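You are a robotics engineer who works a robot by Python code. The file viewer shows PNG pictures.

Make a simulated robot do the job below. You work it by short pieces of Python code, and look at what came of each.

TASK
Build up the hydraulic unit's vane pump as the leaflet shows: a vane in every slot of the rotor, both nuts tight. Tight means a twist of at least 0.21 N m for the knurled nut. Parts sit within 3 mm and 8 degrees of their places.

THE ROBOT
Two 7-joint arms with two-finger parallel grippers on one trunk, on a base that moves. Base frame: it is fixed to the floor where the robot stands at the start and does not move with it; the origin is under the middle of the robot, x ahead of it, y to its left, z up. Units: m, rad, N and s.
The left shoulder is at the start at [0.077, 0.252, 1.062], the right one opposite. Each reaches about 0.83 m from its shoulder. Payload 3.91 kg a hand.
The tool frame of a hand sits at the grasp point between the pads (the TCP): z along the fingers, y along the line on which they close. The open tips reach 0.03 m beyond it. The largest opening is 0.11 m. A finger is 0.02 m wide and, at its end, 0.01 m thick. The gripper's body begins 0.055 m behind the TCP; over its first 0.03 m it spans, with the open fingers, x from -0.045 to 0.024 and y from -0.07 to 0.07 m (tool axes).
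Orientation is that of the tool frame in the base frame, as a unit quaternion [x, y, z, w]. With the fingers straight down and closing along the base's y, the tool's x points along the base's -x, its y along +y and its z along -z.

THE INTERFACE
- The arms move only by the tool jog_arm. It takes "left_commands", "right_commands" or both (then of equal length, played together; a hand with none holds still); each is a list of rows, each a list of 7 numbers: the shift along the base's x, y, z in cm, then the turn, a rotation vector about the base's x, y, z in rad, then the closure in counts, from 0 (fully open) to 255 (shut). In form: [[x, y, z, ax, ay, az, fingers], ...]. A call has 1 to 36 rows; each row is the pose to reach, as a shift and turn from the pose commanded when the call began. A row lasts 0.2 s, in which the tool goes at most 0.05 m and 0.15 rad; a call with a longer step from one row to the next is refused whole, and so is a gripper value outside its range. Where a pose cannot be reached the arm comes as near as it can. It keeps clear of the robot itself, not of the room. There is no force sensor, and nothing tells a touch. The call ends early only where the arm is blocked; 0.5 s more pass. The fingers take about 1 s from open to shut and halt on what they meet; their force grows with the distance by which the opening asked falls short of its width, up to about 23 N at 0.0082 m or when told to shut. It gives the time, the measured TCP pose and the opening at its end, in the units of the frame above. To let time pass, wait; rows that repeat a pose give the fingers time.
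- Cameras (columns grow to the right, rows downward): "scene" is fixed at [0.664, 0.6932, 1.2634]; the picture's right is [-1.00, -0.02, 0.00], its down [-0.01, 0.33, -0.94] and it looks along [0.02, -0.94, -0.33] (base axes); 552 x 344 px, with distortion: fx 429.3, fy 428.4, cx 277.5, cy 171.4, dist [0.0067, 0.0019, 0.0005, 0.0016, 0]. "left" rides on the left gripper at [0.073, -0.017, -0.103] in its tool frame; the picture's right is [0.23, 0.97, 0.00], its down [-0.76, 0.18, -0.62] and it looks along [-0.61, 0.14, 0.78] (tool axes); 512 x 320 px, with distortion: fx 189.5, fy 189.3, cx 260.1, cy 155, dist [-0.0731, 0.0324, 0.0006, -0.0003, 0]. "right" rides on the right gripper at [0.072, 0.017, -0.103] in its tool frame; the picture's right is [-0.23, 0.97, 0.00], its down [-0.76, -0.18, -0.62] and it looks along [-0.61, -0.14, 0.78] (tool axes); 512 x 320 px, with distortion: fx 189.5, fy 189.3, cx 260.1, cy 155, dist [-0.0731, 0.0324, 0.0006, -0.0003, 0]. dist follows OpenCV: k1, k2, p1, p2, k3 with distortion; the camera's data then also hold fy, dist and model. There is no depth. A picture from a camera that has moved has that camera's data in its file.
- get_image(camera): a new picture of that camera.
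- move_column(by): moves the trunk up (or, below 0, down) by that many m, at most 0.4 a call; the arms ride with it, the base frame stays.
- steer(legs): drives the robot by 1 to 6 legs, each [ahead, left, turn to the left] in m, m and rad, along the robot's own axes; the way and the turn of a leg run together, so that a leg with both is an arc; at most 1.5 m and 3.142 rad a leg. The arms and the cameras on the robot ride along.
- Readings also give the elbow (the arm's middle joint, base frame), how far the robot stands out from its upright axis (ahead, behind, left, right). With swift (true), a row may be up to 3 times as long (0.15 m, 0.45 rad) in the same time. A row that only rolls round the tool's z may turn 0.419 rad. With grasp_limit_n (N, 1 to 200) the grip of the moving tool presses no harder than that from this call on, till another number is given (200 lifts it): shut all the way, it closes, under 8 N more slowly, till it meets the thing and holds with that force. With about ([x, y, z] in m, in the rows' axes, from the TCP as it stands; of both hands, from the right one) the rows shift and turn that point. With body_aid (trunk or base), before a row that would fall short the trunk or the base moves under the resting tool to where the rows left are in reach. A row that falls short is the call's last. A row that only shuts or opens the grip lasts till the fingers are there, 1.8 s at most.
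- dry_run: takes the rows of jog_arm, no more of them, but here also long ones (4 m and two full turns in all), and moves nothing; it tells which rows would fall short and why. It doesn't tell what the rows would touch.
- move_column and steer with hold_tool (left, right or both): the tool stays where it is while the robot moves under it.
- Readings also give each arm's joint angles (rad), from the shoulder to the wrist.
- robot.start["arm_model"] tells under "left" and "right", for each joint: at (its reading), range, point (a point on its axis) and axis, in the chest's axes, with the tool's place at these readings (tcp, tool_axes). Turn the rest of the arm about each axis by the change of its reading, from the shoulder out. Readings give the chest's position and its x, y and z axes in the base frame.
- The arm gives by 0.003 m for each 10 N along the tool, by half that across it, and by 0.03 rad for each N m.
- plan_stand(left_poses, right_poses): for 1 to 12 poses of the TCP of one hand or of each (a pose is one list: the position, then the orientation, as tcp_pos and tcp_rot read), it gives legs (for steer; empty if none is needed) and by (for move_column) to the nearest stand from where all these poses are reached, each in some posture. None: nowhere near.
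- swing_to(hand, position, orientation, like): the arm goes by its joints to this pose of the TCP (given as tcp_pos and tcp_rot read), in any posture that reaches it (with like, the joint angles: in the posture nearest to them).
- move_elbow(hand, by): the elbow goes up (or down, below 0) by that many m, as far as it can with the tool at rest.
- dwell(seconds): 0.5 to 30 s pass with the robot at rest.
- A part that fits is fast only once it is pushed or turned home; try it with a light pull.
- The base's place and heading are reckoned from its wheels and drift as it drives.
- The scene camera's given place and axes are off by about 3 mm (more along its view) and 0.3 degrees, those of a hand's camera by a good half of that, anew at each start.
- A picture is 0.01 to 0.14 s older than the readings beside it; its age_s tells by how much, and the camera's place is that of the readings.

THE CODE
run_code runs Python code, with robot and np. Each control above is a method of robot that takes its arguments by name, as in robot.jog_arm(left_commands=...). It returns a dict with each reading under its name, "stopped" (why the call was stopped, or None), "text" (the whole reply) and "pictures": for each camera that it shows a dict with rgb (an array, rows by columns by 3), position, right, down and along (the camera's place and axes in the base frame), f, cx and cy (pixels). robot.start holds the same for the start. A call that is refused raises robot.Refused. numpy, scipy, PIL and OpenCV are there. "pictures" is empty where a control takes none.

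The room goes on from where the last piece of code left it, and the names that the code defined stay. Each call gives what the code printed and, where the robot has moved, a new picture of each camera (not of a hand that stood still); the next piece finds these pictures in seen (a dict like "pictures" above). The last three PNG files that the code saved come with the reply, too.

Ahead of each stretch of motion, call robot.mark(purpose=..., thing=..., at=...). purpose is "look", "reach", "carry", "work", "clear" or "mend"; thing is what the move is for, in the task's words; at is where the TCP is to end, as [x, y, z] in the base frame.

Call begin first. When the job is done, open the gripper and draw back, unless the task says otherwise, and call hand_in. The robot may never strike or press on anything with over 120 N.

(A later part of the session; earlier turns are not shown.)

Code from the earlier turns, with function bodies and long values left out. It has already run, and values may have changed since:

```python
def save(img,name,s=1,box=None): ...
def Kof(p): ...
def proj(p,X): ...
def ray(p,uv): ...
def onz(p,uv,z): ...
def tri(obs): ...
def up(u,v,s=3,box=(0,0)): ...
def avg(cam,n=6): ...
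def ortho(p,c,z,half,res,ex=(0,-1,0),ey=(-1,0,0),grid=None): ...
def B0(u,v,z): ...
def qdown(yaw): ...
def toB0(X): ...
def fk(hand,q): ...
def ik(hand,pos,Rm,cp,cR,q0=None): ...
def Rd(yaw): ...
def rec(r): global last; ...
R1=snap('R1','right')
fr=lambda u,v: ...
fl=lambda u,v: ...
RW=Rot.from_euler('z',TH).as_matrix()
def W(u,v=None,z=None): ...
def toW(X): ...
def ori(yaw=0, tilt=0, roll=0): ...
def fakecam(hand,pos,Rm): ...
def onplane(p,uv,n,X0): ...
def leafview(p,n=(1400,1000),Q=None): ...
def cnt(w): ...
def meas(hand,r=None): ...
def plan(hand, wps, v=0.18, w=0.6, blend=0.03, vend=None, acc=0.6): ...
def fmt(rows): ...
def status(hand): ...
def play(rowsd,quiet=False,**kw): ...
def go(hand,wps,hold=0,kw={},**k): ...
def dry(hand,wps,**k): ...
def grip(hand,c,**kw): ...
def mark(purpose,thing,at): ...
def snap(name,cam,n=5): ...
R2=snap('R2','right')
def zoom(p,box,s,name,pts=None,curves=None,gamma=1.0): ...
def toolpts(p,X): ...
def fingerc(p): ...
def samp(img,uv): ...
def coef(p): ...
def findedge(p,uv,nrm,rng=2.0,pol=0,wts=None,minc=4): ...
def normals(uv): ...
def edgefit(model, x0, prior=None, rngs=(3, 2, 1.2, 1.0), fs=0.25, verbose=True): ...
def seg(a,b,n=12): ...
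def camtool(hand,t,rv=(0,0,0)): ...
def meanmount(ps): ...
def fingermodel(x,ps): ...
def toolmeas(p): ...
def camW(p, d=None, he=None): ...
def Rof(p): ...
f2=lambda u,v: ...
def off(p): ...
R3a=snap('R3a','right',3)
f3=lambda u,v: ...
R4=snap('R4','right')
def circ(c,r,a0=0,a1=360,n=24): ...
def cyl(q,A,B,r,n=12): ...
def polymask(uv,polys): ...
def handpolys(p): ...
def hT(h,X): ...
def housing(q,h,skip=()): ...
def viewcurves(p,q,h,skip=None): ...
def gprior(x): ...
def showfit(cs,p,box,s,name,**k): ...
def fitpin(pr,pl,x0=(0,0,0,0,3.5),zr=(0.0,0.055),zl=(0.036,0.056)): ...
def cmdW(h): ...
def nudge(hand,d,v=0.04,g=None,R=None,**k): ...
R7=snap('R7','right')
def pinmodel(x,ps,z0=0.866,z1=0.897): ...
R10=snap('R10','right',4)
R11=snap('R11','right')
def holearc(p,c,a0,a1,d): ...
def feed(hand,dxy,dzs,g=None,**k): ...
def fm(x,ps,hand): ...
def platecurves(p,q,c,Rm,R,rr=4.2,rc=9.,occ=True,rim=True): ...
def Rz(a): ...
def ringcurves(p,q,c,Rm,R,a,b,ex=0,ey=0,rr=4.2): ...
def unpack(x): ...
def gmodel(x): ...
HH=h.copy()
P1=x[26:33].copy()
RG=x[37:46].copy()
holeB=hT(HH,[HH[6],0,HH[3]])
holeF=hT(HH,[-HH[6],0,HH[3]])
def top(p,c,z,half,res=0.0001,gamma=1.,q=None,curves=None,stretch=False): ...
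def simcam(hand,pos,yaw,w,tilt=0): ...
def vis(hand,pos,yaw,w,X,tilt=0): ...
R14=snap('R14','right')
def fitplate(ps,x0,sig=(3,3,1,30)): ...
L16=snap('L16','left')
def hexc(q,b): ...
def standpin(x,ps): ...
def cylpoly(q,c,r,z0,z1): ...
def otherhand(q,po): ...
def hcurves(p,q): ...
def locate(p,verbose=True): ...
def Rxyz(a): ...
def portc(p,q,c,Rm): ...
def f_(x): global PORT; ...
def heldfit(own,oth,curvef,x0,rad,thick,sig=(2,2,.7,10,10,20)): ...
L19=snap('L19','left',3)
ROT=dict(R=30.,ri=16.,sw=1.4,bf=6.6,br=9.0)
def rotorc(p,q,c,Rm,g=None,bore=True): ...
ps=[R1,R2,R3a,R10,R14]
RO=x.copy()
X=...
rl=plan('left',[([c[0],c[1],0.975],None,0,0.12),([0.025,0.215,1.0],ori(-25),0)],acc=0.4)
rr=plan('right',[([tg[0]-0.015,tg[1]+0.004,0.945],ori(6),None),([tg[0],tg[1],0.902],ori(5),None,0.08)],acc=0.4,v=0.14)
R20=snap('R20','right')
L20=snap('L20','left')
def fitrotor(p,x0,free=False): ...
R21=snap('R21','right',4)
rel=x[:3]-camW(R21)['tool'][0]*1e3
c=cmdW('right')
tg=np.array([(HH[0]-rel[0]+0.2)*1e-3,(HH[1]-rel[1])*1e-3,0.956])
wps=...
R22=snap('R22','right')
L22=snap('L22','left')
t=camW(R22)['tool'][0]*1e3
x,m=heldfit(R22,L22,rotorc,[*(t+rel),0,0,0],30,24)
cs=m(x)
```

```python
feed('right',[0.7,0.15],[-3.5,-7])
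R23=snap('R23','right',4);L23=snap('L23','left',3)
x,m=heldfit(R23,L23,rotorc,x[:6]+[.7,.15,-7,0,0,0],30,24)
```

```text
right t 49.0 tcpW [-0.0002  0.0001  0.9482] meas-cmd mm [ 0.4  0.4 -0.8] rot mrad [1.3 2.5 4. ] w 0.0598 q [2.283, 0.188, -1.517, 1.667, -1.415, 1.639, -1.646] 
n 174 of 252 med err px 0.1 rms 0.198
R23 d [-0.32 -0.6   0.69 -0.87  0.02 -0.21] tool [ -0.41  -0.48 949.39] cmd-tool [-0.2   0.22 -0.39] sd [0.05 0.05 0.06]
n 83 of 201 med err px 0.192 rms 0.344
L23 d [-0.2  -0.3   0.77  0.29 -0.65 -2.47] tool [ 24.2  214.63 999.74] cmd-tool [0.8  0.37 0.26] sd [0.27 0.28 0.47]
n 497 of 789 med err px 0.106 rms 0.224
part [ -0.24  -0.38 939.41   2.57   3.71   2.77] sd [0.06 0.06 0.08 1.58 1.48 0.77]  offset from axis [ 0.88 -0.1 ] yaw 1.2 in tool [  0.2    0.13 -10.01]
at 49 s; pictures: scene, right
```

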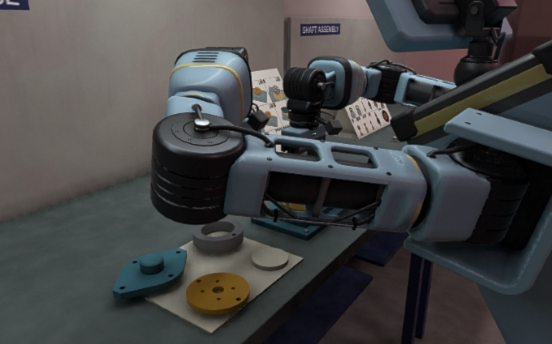

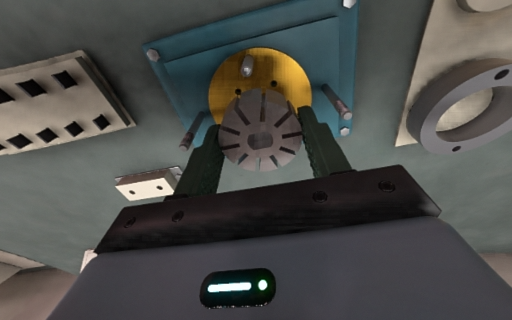

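```python
feed('right',[-0.7,0.05],[-0.5,-2,-5,-9,-13])
R24=snap('R24','right',4)
x,m=heldfit(R24,None,rotorc,x[:6]+[-.7,.05,-13,0,0,0],30,24)
```

```text
right t 50.5 tcpW [-0.0015  0.0006  0.9364] meas-cmd mm [-0.2  0.8  0.4] rot mrad [1.3 2.5 4. ] w 0.0598 q [2.264, 0.192, -1.531, 1.679, -1.436, 1.621, -1.639] 
n 171 of 252 med err px 0.117 rms 0.269
R24 d [-0.4  -1.11  0.57 -1.36 -0.47  0.94] tool [ -1.61  -0.35 936.66] cmd-tool [ 0.3   0.13 -0.66] sd [0.05 0.05 0.07]
n 362 of 494 med err px 0.087 rms 0.214
part [ -1.26  -0.24 926.45   0.05   2.1    3.02] sd [0.09 0.04 0.13 1.79 1.65 0.76]  offset from axis [-0.13  0.04] yaw 1.4 in tool [  0.36   0.1  -10.22]
at 51 s; pictures: scene, right
```

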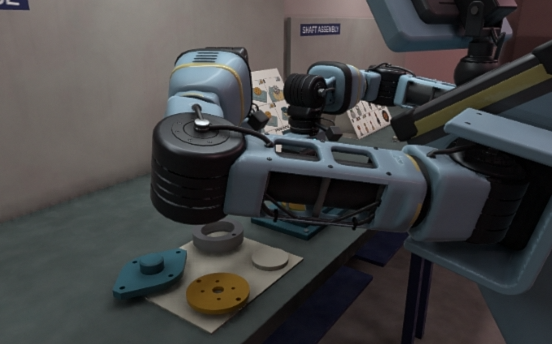

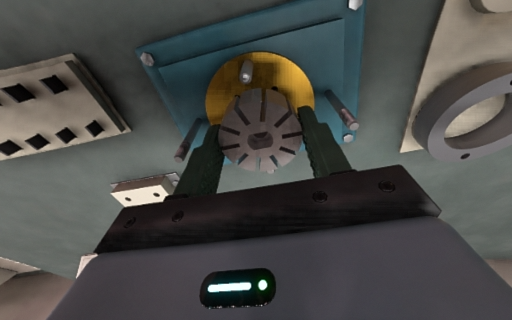

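```python
def lag(h): return (toW(meas(h)[0])-cmdW(h))[2]*1e3
feed('right',[0,0],[-2,-5,-8])
if lag('right')<2.5:
    feed('right',[0,0],[-5,-11,-16,-19.5])
R25=snap('R25','right',4);L25=snap('L25','left',3)
t=camW(R25)['tool'][0]*1e3
x,m=heldfit(R25,L25,rotorc,[HH[0],HH[1],t[2]-10.1,0,0,2],30,24)
```

```text
right t 51.5 tcpW [-0.0009 -0.0003  0.9301] meas-cmd mm [ 0.5 -0.1  2.1] rot mrad [1.3 2.5 4. ] w 0.0598 q [2.251, 0.192, -1.539, 1.682, -1.449, 1.613, -1.639] 
right t 52.6 tcpW [-0.0013 -0.0003  0.9107] meas-cmd mm [ 0.  -0.   2.2] rot mrad [0. 0. 4.] w 0.0598 q [2.222, 0.194, -1.56, 1.691, -1.48, 1.588, -1.634] 
n 163 of 270 med err px 0.147 rms 0.295
R25 d [-0.27 -0.3  -0.39  1.56  0.99 -0.05] tool [ -1.71  -0.15 910.43] cmd-tool [ 0.4  -0.06 -1.93] sd [0.04 0.05 0.07]
n 78 of 162 med err px 0.142 rms 0.304
L25 d [-0.03 -0.26  0.59 -0.4  -0.35 -2.54] tool [ 24.05 214.63 999.77] cmd-tool [0.95 0.37 0.23] sd [0.19 0.19 0.32]
n 449 of 733 med err px 0.123 rms 0.265
part [ -1.44  -0.02 900.41   1.85   2.17   3.54] sd [0.06 0.05 0.1  2.48 2.07 1.08]  offset from axis [-0.32  0.26] yaw 2.0 in tool [  0.28   0.14 -10.07]
at 53 s; pictures: scene, right
```

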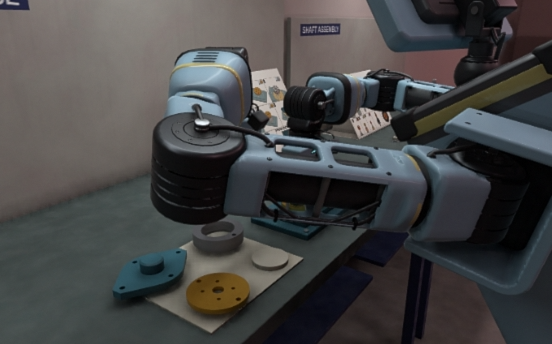

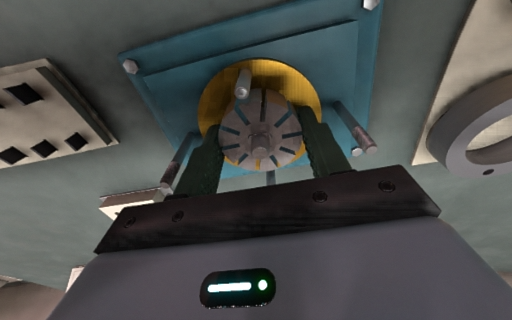

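```python
ROTP=x[:6].copy()
mark('clear','rotor',[-0.01,-0.21,1.0])
play({'right':np.array([np.r_[RW@[0.0002,-0.0002,0.001],0,0,0,cnt(0.06)],np.r_[RW@[0.0002,-0.0002,0.0015],0,0,0,cnt(0.072)]])})
c=cmdW('right')
rr=plan('right',[([c[0],c[1],0.975],None,None,0.12),([-0.005,-0.09,0.99],ori(6),cnt(0.055)),([-0.01,-0.21,0.995],ori(15),cnt(0.022))],acc=0.4)
tg=np.array([RG[0]*1e-3+.001,RG[1]*1e-3,0.887])
rl=plan('left',[([tg[0],tg[1],0.94],ori(-25),0,0.09),([tg[0],tg[1],0.917],None,0,0.06)],acc=0.4)
mark('reach','cam ring',tg)
play({'right':rr,'left':rl})
R26=snap('R26','right');L26=snap('L26','left')
ringc=lambda p,q,c,Rm:ringcurves(p,q,c,Rm,*RG[4:7],rr=P1[5])
def fitfree(p,f,x0,sig=(3,3,1,30)):
    p.pop('pm',None); p['occ']=[]; x0=np.array(x0[:4],float)
    m=lambda x:f(p,camW(p),x[:3]*1e-3,Rz(x[3]*1e-3))
    x=edgefit(m,x0,lambda x:(x-x0)/sig,rngs=(3,2,1.2,1)); rel=x[:3]-camW(p)['tool'][0]*1e3; print(x,'in tool',rel); return x,m,rel
x,m,rel=fitfree(L26,ringc,RG)
showfit(m(x),L26,(130,0,400,200),4,'a.png'); zoom(R26,(90,0,330,130),6,'b.png',gamma=.7)
```

```text
right t 54.0 tcpW [ 0.0007 -0.0005  0.9102] meas-cmd mm [ 1.8 -0.1  0.2] rot mrad [ 0.   0.  -4.2] w 0.0715 q [2.22, 0.195, -1.562, 1.693, -1.482, 1.587, -1.627] 
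right t 56.8 tcpW [-0.0113 -0.2106  0.9954] meas-cmd mm [-1.3 -0.6  0.4] rot mrad [ 1.   2.6 -3.1] w 0.0268 q [2.29, 0.791, -1.391, 2.005, -1.337, 1.785, -2.14] 
left t 56.8 tcpW [0.061  0.2141 0.916 ] meas-cmd mm [-1.  -1.1 -1. ] rot mrad [-2.  -0.2  1.3] w 0.11 q [2.169, 0.801, -1.504, 1.782, 1.618, -1.655, 0.536] 
n 116 of 152 med err px 0.114 rms 0.22
[ 61.3944 215.0746 877.0021  -9.2332] in tool [  0.467    0.4902 -39.4527]
at 57 s; pictures: scene, right, left, a.png, b.png
```

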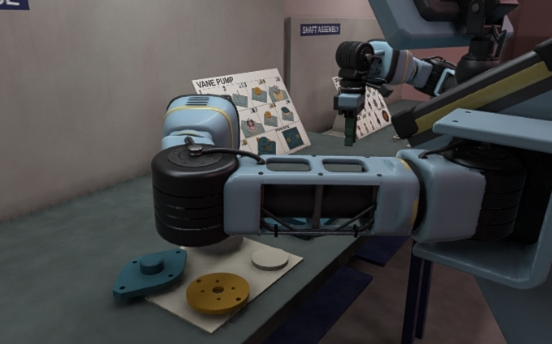

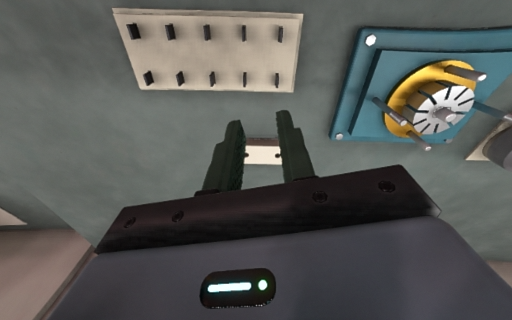

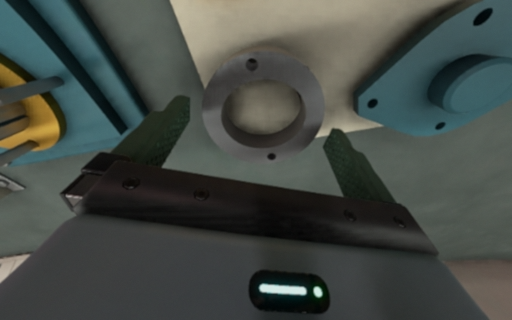

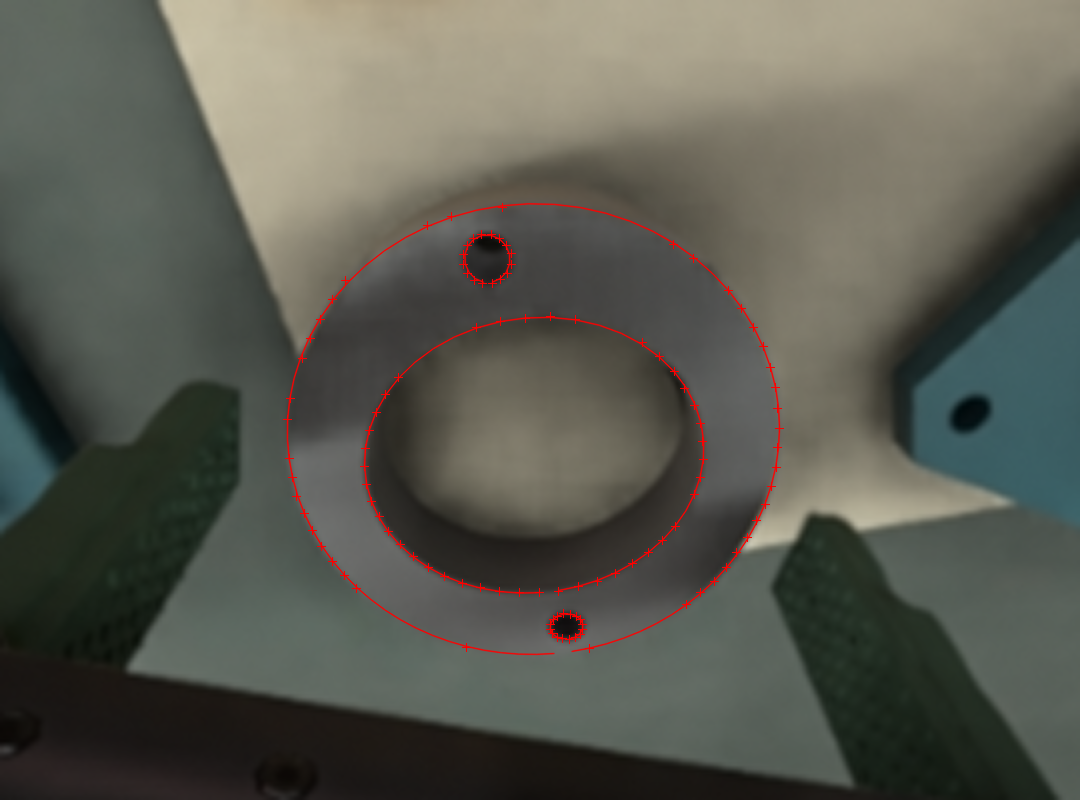

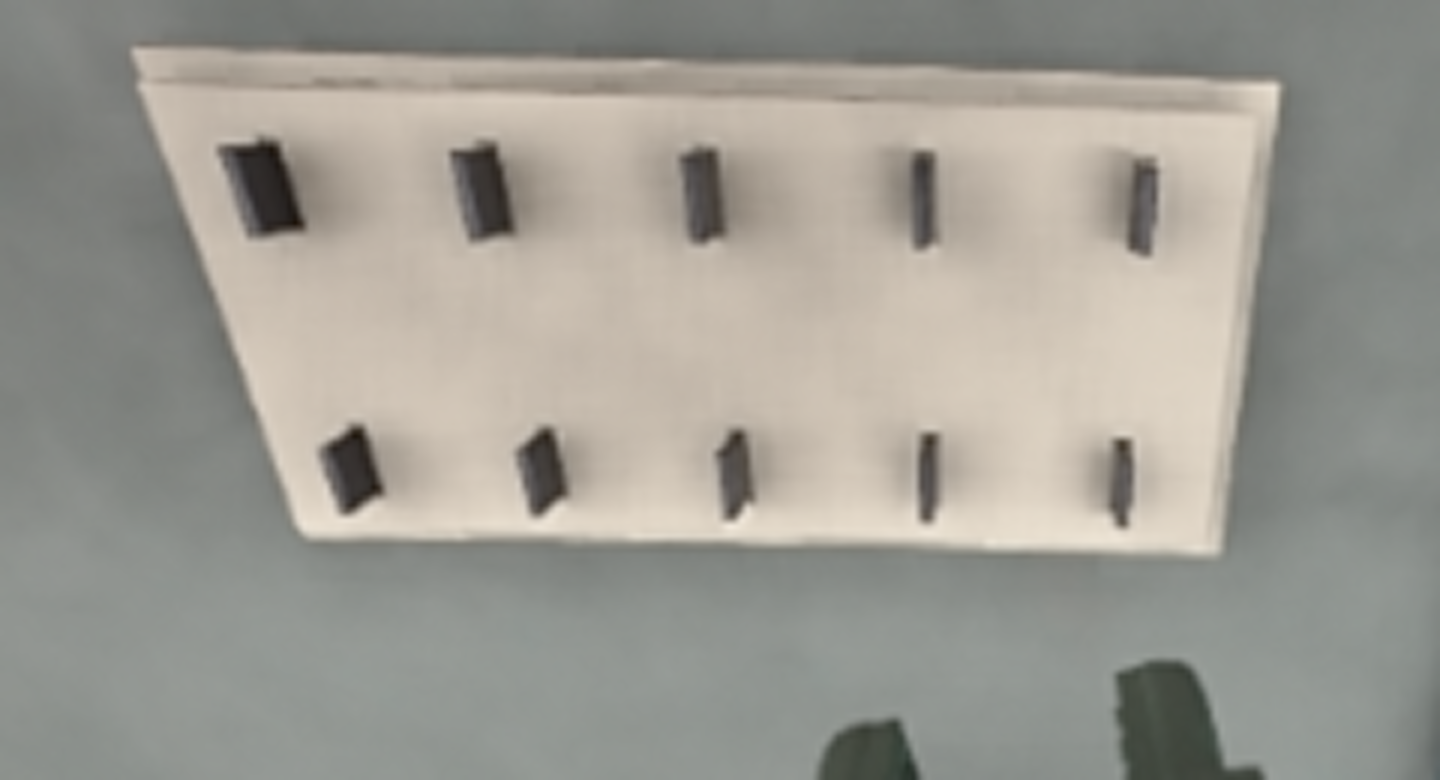

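```python
STACK=[(HH[:2]*1e-3,.0505,.868,.877),(holeF,.004,.876,.915),(holeB,.004,.876,.915),(HH[:2]*1e-3,.03,.876,.901)]
R26['occ']=[cylpoly(camW(R26),*s) for s in STACK]; locate(R26)
L20['occ']=[cylpoly(camW(L20),*s) for s in STACK[:3]]; locate(L20)
def tops(ps,c):
    m=lambda x:[(p,proj(camW(p),circ([x[0]*1e-3,x[1]*1e-3,x[2]*1e-3],x[3]*1e-3,n=16)),{'minc':8}) for p in ps]
    x=edgefit(m,[c[0]*1e3,c[1]*1e3,914.4,3.1],lambda x:[(x[2]-914.4)/.3],rngs=(2,1.2,1),verbose=False); return x
for c in (holeF,holeB): print(tops([R26,L20],c)-[*(c[:2]*1e3),0,0], tops([R26],c)-[*(c[:2]*1e3),0,0],tops([R14],c)-[*(c[:2]*1e3),0,0])
nudge('left',[0.4,0.2,-29.5],v=0.06)
grip('left',255)
L27=snap('L27','left',4); x,m,rel=fitfree(L27,ringc,x)
c=cmdW('left'); tg=np.array([(HH[0]-rel[0]+1.5)*1e-3,(HH[1]-rel[1]+.1)*1e-3,0.956])
yaw=-25+np.degrees((HH[2]-x[3])*1e-3); print(yaw)
mark('carry','cam ring',[tg[0],tg[1],0.911])
wps=[([c[0],c[1],0.905],None,None,0.05),([c[0]-.005,c[1]-0.01,0.98],None,None,0.12),([tg[0],tg[1],0.98],ori(yaw),None,0.16),(tg,None,None,0.05)]
go('left',wps,acc=0.4,hold=1)
L28=snap('L28','left');R28=snap('R28','right')
t=camW(L28)['tool'][0]*1e3
x,m=heldfit(L28,R28,ringc,[*(t+rel),0,0,0],50,24)
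cs=m(x); showfit(cs,L28,(130,0,380,190),5,'a.png',gamma=.7); showfit(cs,R28,(330,0,512,180),6,'b.png',gamma=.7)
```

```text
n 199 of 282 med err px 0.138 rms 0.294
R26 d [ 0.49  0.21  0.04 -2.    0.02  0.2 ] tool [ -10.89 -210.47  994.91] cmd-tool [0.89 0.47 0.09] sd [0.16 0.11 0.22]
n 155 of 264 med err px 0.229 rms 0.313
L20 d [-0.15  0.03  0.61  1.09  1.15  0.34] tool [ 24.08 215.08 999.63] cmd-tool [ 0.92 -0.08  0.37] sd [0.3  0.29 0.51]
[  0.2318  -0.3053 914.4575   2.9209] [  0.3541  -0.2249 914.4      2.9443] [  0.4398   0.4247 914.4      2.7254]
[ -0.368   -0.3977 914.3422   2.9879] [  0.019   -0.3077 914.4      3.0635] [ -0.0478   0.2222 914.4      2.9084]
left t 58.1 tcpW [0.0611 0.2152 0.8867] meas-cmd mm [-1.3 -0.2 -0.8] rot mrad [-2.  -0.2 -2.2] w 0.11 q [2.115, 0.803, -1.522, 1.785, 1.571, -1.609, 0.534] 
left t 59.0 tcpW [0.0612 0.2153 0.8866] meas-cmd mm [-1.2 -0.1 -0.9] rot mrad [-4.  -0.3 -0.5] w 0.0998 q [2.115, 0.803, -1.522, 1.785, 1.569, -1.609, 0.534] 
n 91 of 152 med err px 0.118 rms 0.276
[ 60.74   214.704  876.8754 -14.5466] in tool [-0.4232  0.0124 -9.6297]
-24.0757102387988
left t 62.7 tcpW [ 0.0011 -0.0008  0.9542] meas-cmd mm [ 0.3 -0.6 -1.8] rot mrad [-1.8 -2.2  2.2] w 0.0998 q [2.283, 0.288, -1.496, 1.745, 1.731, -1.66, 1.042] 
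n 116 of 198 med err px 0.153 rms 0.296
L28 d [-1.07 -0.16  0.23  0.04  0.05 -1.37] tool [ -0.2   -0.31 955.11] cmd-tool [1.   0.11 0.89] sd [0.11 0.13 0.11]
n 119 of 240 med err px 0.107 rms 0.241
R28 d [ 0.87  0.01  0.1  -0.42 -0.47  1.31] tool [ -10.15 -210.76  994.92] cmd-tool [0.15 0.76 0.08] sd [0.14 0.14 0.18]
n 342 of 742 med err px 0.122 rms 0.273
part [ -0.56  -0.23 945.35   0.02  -4.9    2.44] sd [0.08 0.08 0.11 1.97 2.28 1.51]  offset from axis [0.57 0.05] yaw 0.9 in tool [-0.4   0.05 -9.73]
at 63 s; pictures: scene, right, left, a.png, b.png
```

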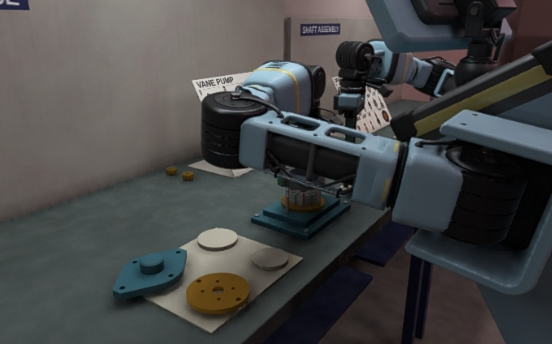

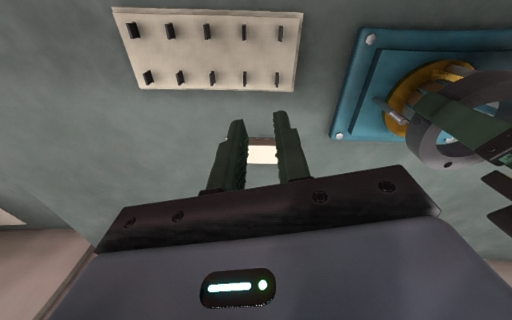

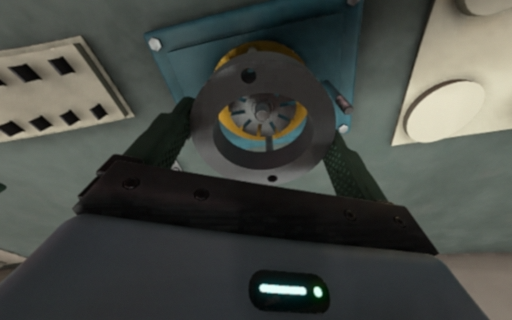

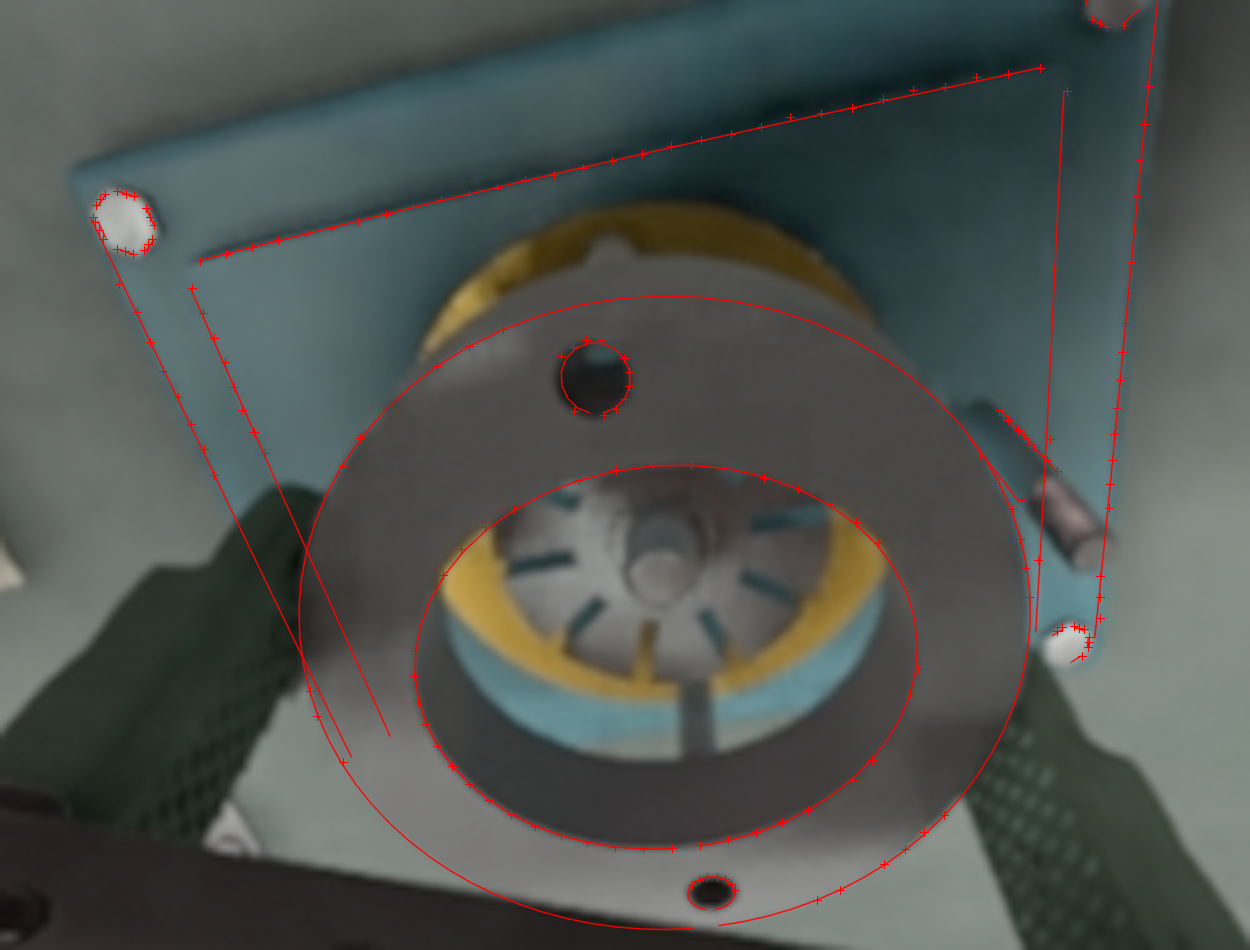

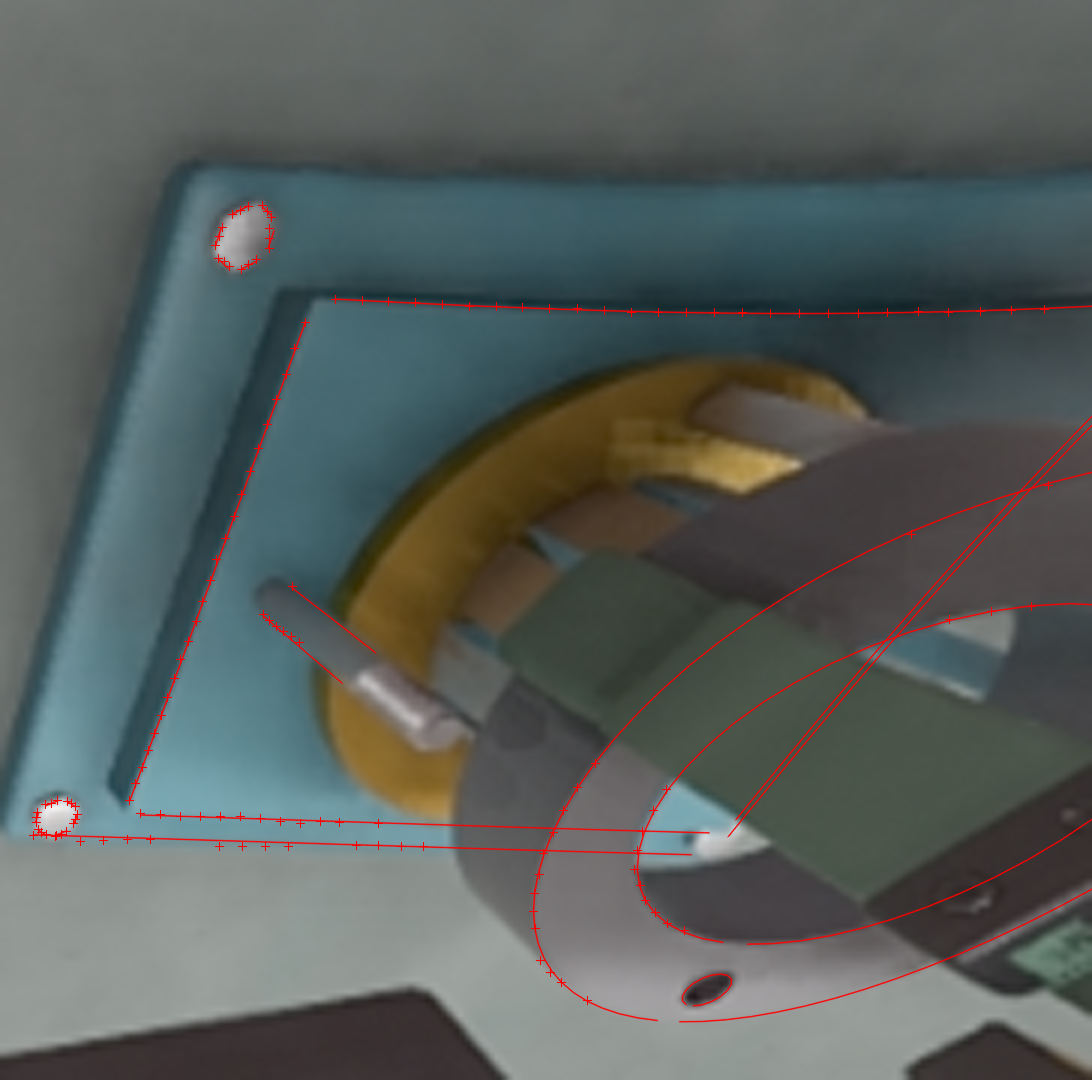

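```python
feed('left',[-0.2,-0.4],[-2.7,-5.5])
L29=snap('L29','left',4);R29=snap('R29','right',3)
x,m=heldfit(L29,R29,ringc,x[:6]+[-.3,-.3,-5.5,0,0,0],50,24)
```

```text
left t 63.4 tcpW [-0.0007 -0.0011  0.9494] meas-cmd mm [-1.3 -0.5 -1.1] rot mrad [-2.  -0.2 -0.5] w 0.0998 q [2.274, 0.288, -1.501, 1.749, 1.723, -1.653, 1.044] 
n 118 of 198 med err px 0.136 rms 0.282
L29 d [-0.41  0.19  0.79  0.35  0.24  0.58] tool [ -0.34  -1.25 949.91] cmd-tool [0.94 0.66 0.59] sd [0.09 0.11 0.1 ]
n 119 of 240 med err px 0.087 rms 0.24
R29 d [ 0.86 -0.03  0.09 -0.46 -0.37  1.19] tool [ -10.2  -210.76  994.86] cmd-tool [0.2  0.76 0.14] sd [0.11 0.11 0.14]
n 349 of 742 med err px 0.114 rms 0.287
part [ -0.71  -1.01 940.31  -2.53  -2.92   3.21] sd [0.06 0.07 0.08 1.59 1.67 1.14]  offset from axis [ 0.41 -0.73] yaw 1.6 in tool [-0.39  0.09 -9.67]
at 63 s; pictures: scene, left
```

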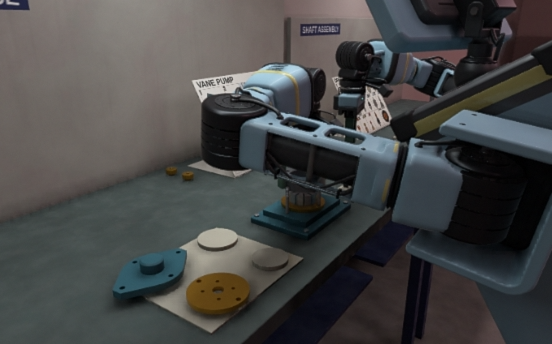

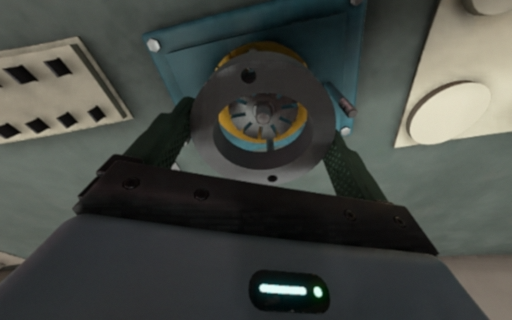

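```python
feed('left',[-0.3,0.2],[-1,-2.5,-5,-8])
if lag('left')<2.5: feed('left',[0,0],[-3,-6])
L30=snap('L30','left',4);R30=snap('R30','right',3)
t=camW(L30)['tool'][0]*1e3
x,m=heldfit(L30,R30,ringc,[HH[0],HH[1],t[2]-9.7,0,0,2],50,24)
```

```text
left t 64.6 tcpW [ 0.0007 -0.0023  0.942 ] meas-cmd mm [ 0.4 -1.9 -0.5] rot mrad [-2.  -0.2 -0.5] w 0.0998 q [2.26, 0.29, -1.508, 1.756, 1.707, -1.644, 1.045] 
left t 65.5 tcpW [ 0.0001 -0.0017  0.9351] meas-cmd mm [-0.2 -1.4 -1.4] rot mrad [ 0.   0.  -0.5] w 0.0998 q [2.25, 0.29, -1.515, 1.759, 1.696, -1.637, 1.047] 
n 132 of 237 med err px 0.168 rms 0.326
L30 d [-1.17  0.51  0.25  1.13  0.75  2.17] tool [ -0.52  -1.3  935.21] cmd-tool [0.82 0.91 1.29] sd [0.09 0.11 0.1 ]
n 119 of 240 med err px 0.093 rms 0.285
R30 d [ 0.73  0.01  0.06 -0.31 -0.6   0.56] tool [ -10.3  -210.76  994.83] cmd-tool [0.3  0.76 0.17] sd [0.12 0.12 0.15]
n 376 of 781 med err px 0.127 rms 0.307
part [ -1.01  -1.03 925.82   2.07  -0.34   4.95] sd [0.07 0.07 0.09 1.78 1.83 1.32]  offset from axis [ 0.11 -0.75] yaw 3.4 in tool [-0.5   0.14 -9.5 ]
at 65 s; pictures: scene, left
```

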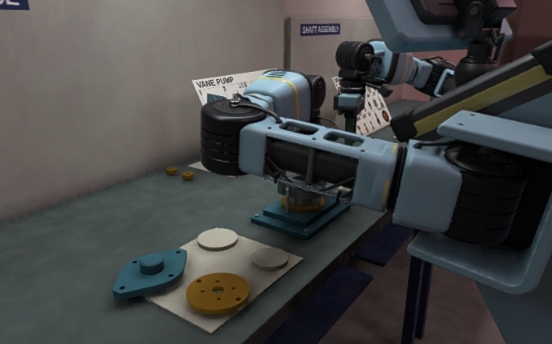

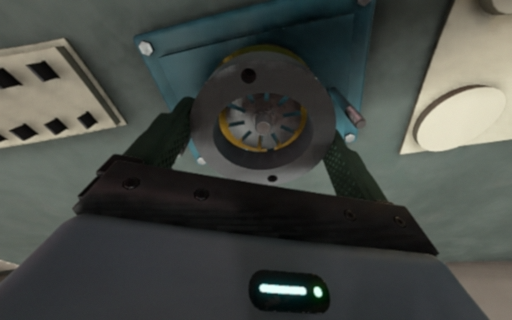

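```python
feed('left',[-0.1,0.5],[-1,-3,-7])
if lag('left')<2.5: feed('left',[0,0],[-5,-11,-17,-21])
L31=snap('L31','left',4);R31=snap('R31','right',3)
t=camW(L31)['tool'][0]*1e3
x,m=heldfit(L31,R31,ringc,[HH[0],HH[1],900.6,0,0,2],50,24)
```

```text
left t 66.5 tcpW [-0.0011 -0.0014  0.9293] meas-cmd mm [-1.3 -1.6 -0.2] rot mrad [-2.  -0.2 -0.5] w 0.0998 q [2.239, 0.295, -1.522, 1.77, 1.682, -1.627, 1.051] 
left t 67.5 tcpW [0.     0.0001 0.9111] meas-cmd mm [-0.2  0.   2.6] rot mrad [-2.  -0.2 -0.5] w 0.0998 q [2.208, 0.295, -1.541, 1.773, 1.649, -1.606, 1.051] 
n 111 of 192 med err px 0.174 rms 0.338
L31 d [-0.94  0.04 -0.96 -3.63  0.49  1.36] tool [ -0.76  -0.34 909.94] cmd-tool [ 0.96  0.45 -1.44] sd [0.07 0.08 0.12]
n 113 of 240 med err px 0.096 rms 0.239
R31 d [ 0.86 -0.12  0.13 -0.22 -0.91  0.65] tool [ -10.54 -210.86  995.11] cmd-tool [ 0.54  0.86 -0.11] sd [0.13 0.13 0.16]
n 325 of 736 med err px 0.123 rms 0.293
part [ -1.28  -0.22 900.65  -5.15   7.69  11.74] sd [0.05 0.05 0.09 1.8  2.21 2.27]  offset from axis [-0.16  0.06] yaw 10.2 in tool [-0.52  0.08 -9.39]
at 68 s; pictures: scene, left
```

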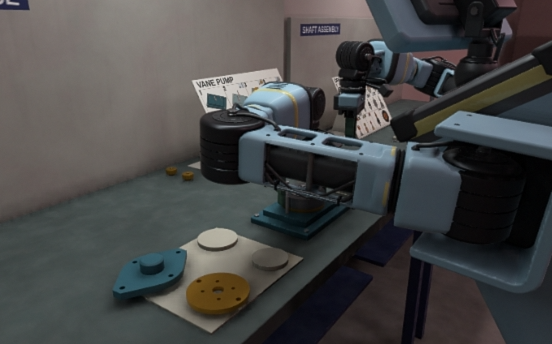

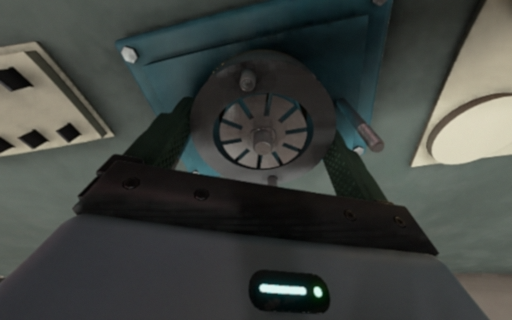

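```python
RINGP=x[:6].copy()
a=zoom(R11,(0,90,160,190),9,None,gamma=.5); b=zoom(R7,(0,0,160,120),9,None,gamma=.5)
save(np.vstack([a,b[600:]]),'a.png')
zoom(R31,(115,15,295,95),9,'b.png',gamma=.45)
c26=camW(R26); c11=camW(R11)
g=lambda u,v:up(u,v,6,(90,0))
for z in (0.85,0.865): print(z,onz(c26,[g(1143,205),g(1122,480),g(922,198),g(240,192),g(335,480),g(140,85),g(1258,115),g(1205,553),g(300,537)],z)*1e3)
```

```text
0.85 [[ -65.6524 -189.5911  850.    ]
 [ -14.4504 -189.5253  850.    ]
 [ -65.5418 -230.9874  850.    ]
 [ -64.3879 -359.6212  850.    ]
 [ -11.1952 -359.4724  850.    ]
 [ -80.0417 -370.927   850.    ]
 [ -80.5964 -170.0827  850.    ]
 [   0.7932 -169.8918  850.    ]
 [   1.4486 -371.6958  850.    ]]
0.865 [[ -66.9349 -190.953   865.    ]
 [ -18.8366 -190.8911  865.    ]
 [ -66.8309 -229.8399  865.    ]
 [ -65.7471 -350.6764  865.    ]
 [ -15.7787 -350.5366  865.    ]
 [ -80.452  -361.2969  865.    ]
 [ -80.973  -172.6271  865.    ]
 [  -4.517  -172.4478  865.    ]
 [  -3.9013 -362.0191  865.    ]]
at 68 s; pictures: a.png, b.png
```

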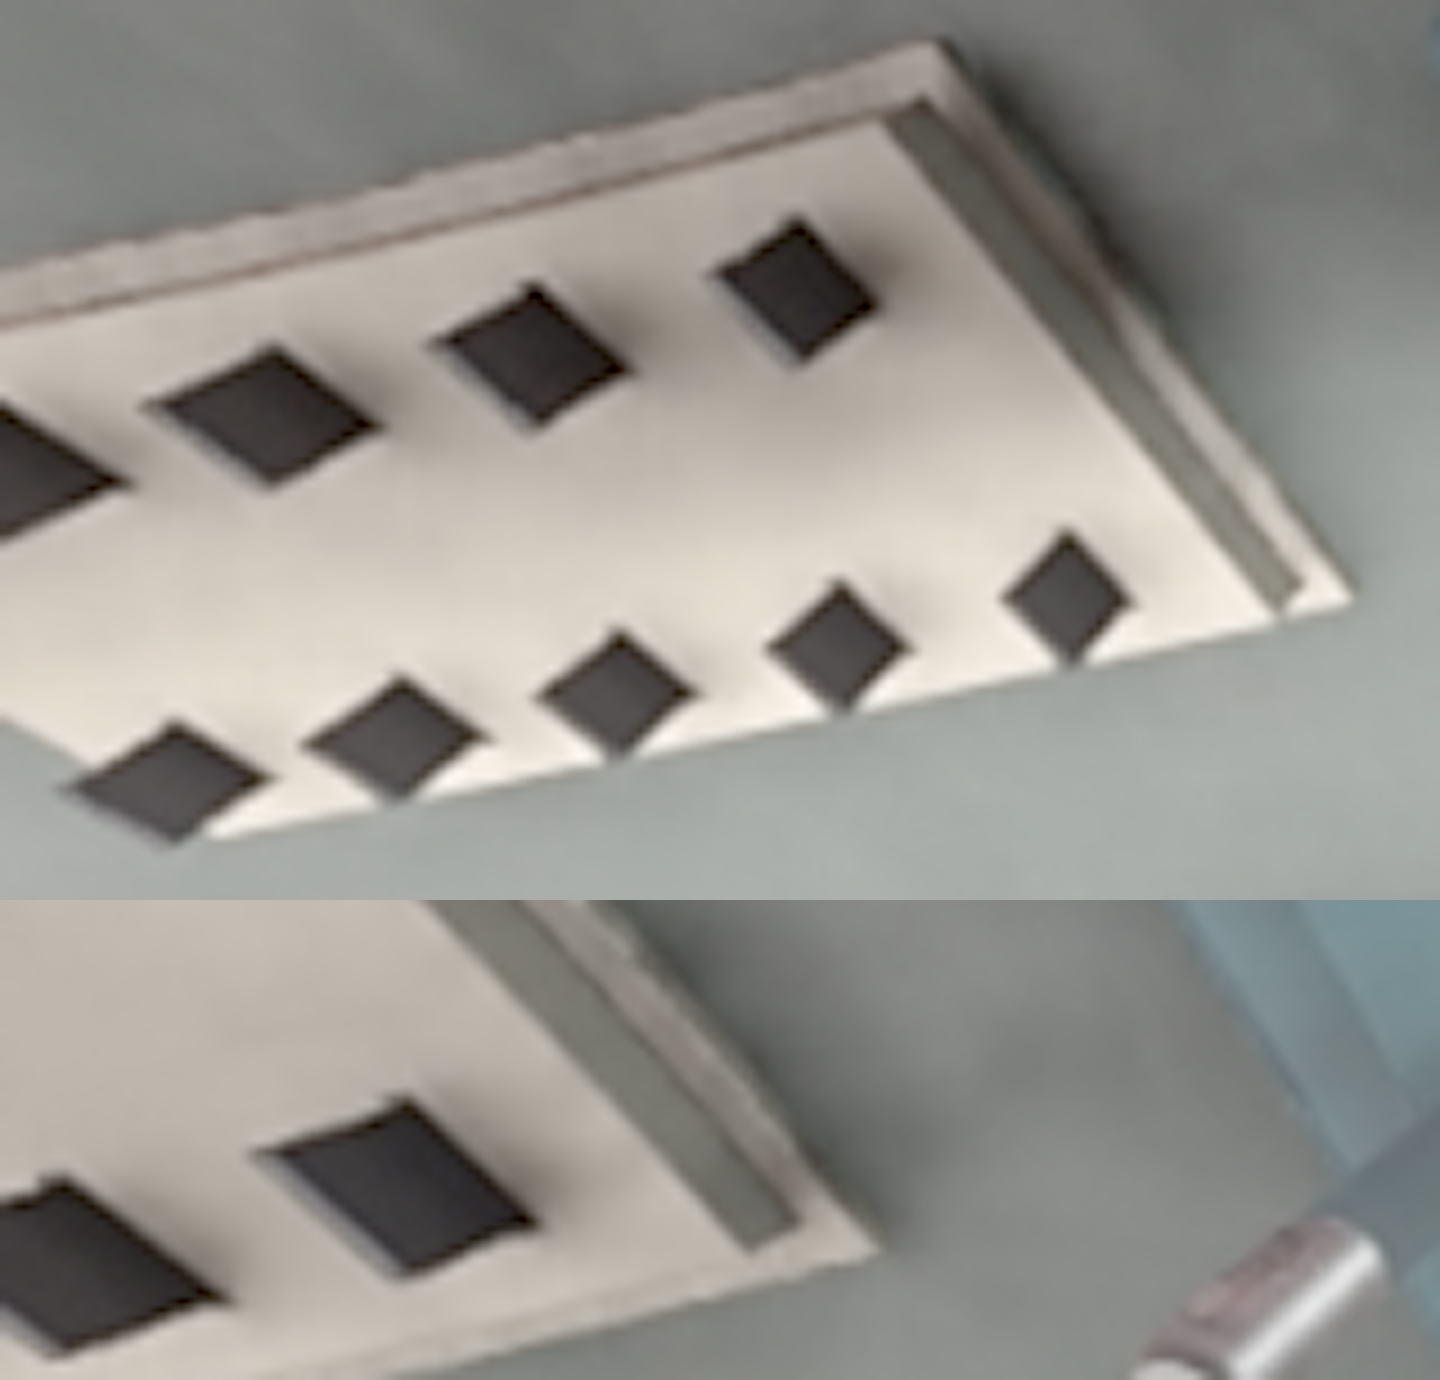

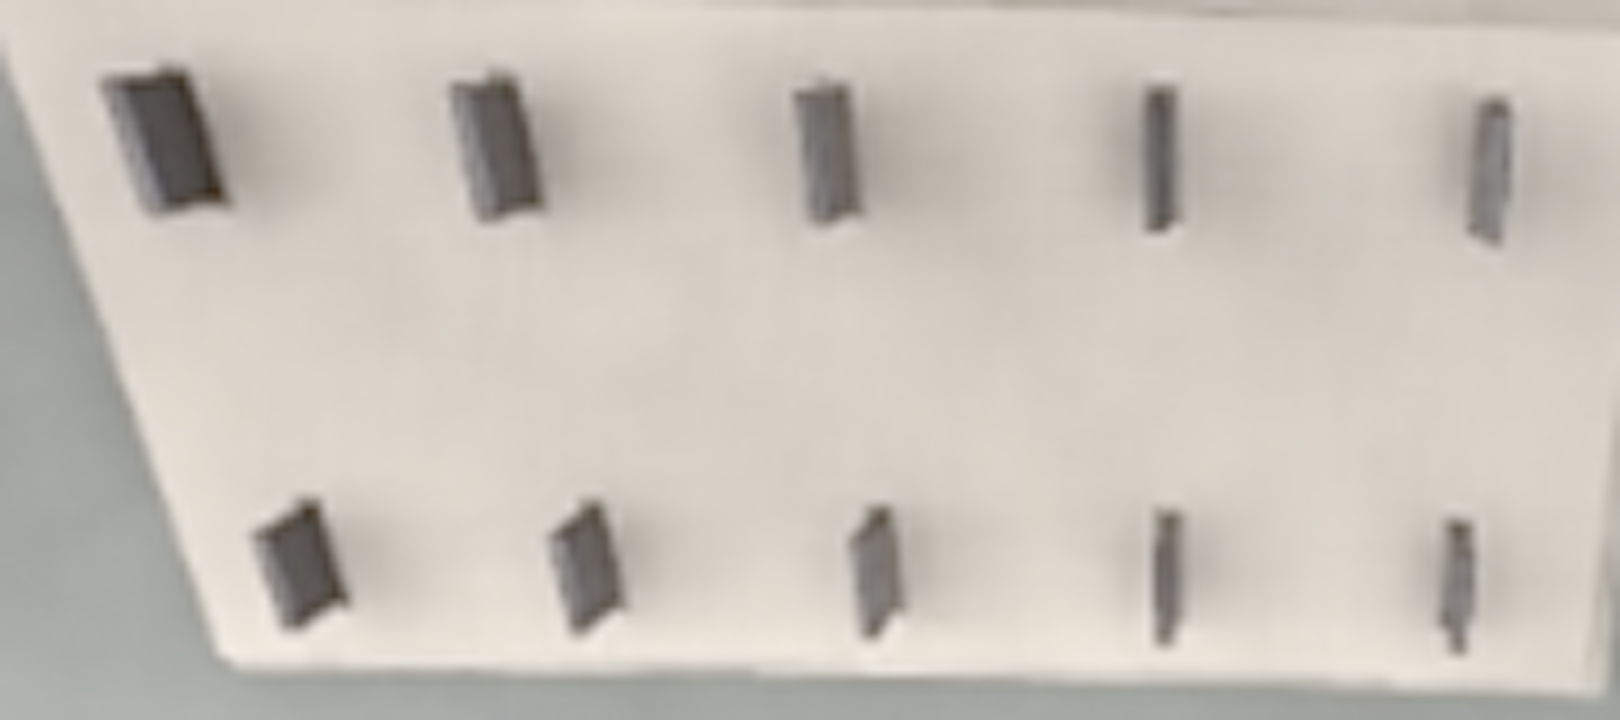

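```python
import itertools
def boxedges(o,c,Rm,half,zr=None,bottom=True,trim=1.2,step=1.3):
    # silhouette edges of a box (mm), oriented so that the normal points outward in the picture
    ol=Rm.T@(o*1e3-c); out=[]
    for ax in range(3):
        i,j=[k for k in range(3) if k!=ax]
        for si,sj in itertools.product((-1,1),(-1,1)):
            fi=si*ol[i]>half[i]; fj=sj*ol[j]>half[j]
            if fi==fj: continue
            if not bottom and ax!=2 and sj==-1: continue
            out.append((ax,i,j,si,sj))
    return out
def boxcurve(q,c,Rm,half,e,trim=1.2,n=None,zr=None):
    ax,i,j,si,sj=e; a=np.zeros(3); a[i]=si*half[i]; a[j]=sj*half[j]; b=a.copy()
    t=min(trim,half[ax]*.7); a[ax]=-half[ax]+t; b[ax]=half[ax]-t
    if ax==2 and zr is not None: a[2],b[2]=zr
    n=n or (8 if ax!=1 else 2)
    return proj(q,(c+seg(a,b,n)@Rm.T)*1e-3)
def outpol(q,uv,c):
    n=normals(uv)[0]; return 1 if (uv.mean(0)-proj(q,c*1e-3))@n>0 else -1
def vanepos(x,k):
    r,cidx=divmod(k,5); return np.r_[x[:2]+Rz(x[2]*1e-3)[:2,:2]@[(r-.5)*x[3],(2-cidx)*x[4]],0]
ps=[R1,R4,R7,R11,R14,R22,R25,R26,L16,L19,L31]
R14['occ']=[];R26['occ']=[]
cache={}
def rackmodel(x,ps=ps,ks=range(10)):
    out=[]; Rm=Rz(x[2]*1e-3)
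    for p in ps:
        q=camW(p)
        for k in ks:
            half=np.array([x[5],x[6],(x[7]-x[8])/2]); c=vanepos(x,k)+[0,0,(x[7]+x[8])/2]; key=(p['name'],k)
            if key not in cache:
                cache[key]=[]
                uvc=proj(q,c*1e-3)
                if 6<uvc[0]<506 and 6<uvc[1]<314 and (c*1e-3-q['position'])@q['along']>0.03 and polymask(uvc[None],handpolys(p))[0]:
                    for e in boxedges(q['position'],c,Rm,half,bottom=False):
                        uv=boxcurve(q,c,Rm,half,e)
                        if np.linalg.norm(uv[-1]-uv[0])>3: cache[key].append((e,outpol(q,uv,c)))
            for e,pol in cache[key]: out.append((p,boxcurve(q,c,Rm,half,e,2.0),{'pol':pol,'minc':8}))
    return out
x=edgefit(rackmodel,[-42,-270.5,0,48,40,7,1.2,865,851],lambda x:[(x[8]-851)/.1],rngs=(3,2,1.2,1)); print(x,edgefit.sd); RK=x.copy()
cs=rackmodel(x); showfit(cs,R11,(0,90,160,190),9,'a.png',gamma=.5); showfit(cs,R26,(115,15,295,95),8,'b.png',gamma=.5)
for n,a,b in [('rack corner',(1258,115),(880,122)),('rack corner2',(1205,553),(1280,612)),('rack base',(1279,84),(935,38))]:
    print(n,tri([(c26,g(*a)),(c11,up(*b,9,(0,90)))]))
```

```text
n 1085 of 1168 med err px 0.173 rms 0.305
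[ -40.8891 -270.3928    1.0532   49.966    40.0454    6.6255    1.393   865.5365  851.0001] [0.0222 0.0502 0.3321 0.0346 0.022  0.0199 0.0508 0.055  0.1027]
rack corner (array([-0.0807, -0.1702,  0.8507]), array([-0.0129, -0.1062,  0.0479,  0.0959]))
rack corner2 (array([-0.0004, -0.1702,  0.8496]), array([-0.1848, -1.007 ,  0.4537,  0.9267]))
rack base (array([-0.0858, -0.1655,  0.8408]), array([-0.0645, -0.5517,  0.2497,  0.4972]))
at 68 s; pictures: a.png, b.png
```

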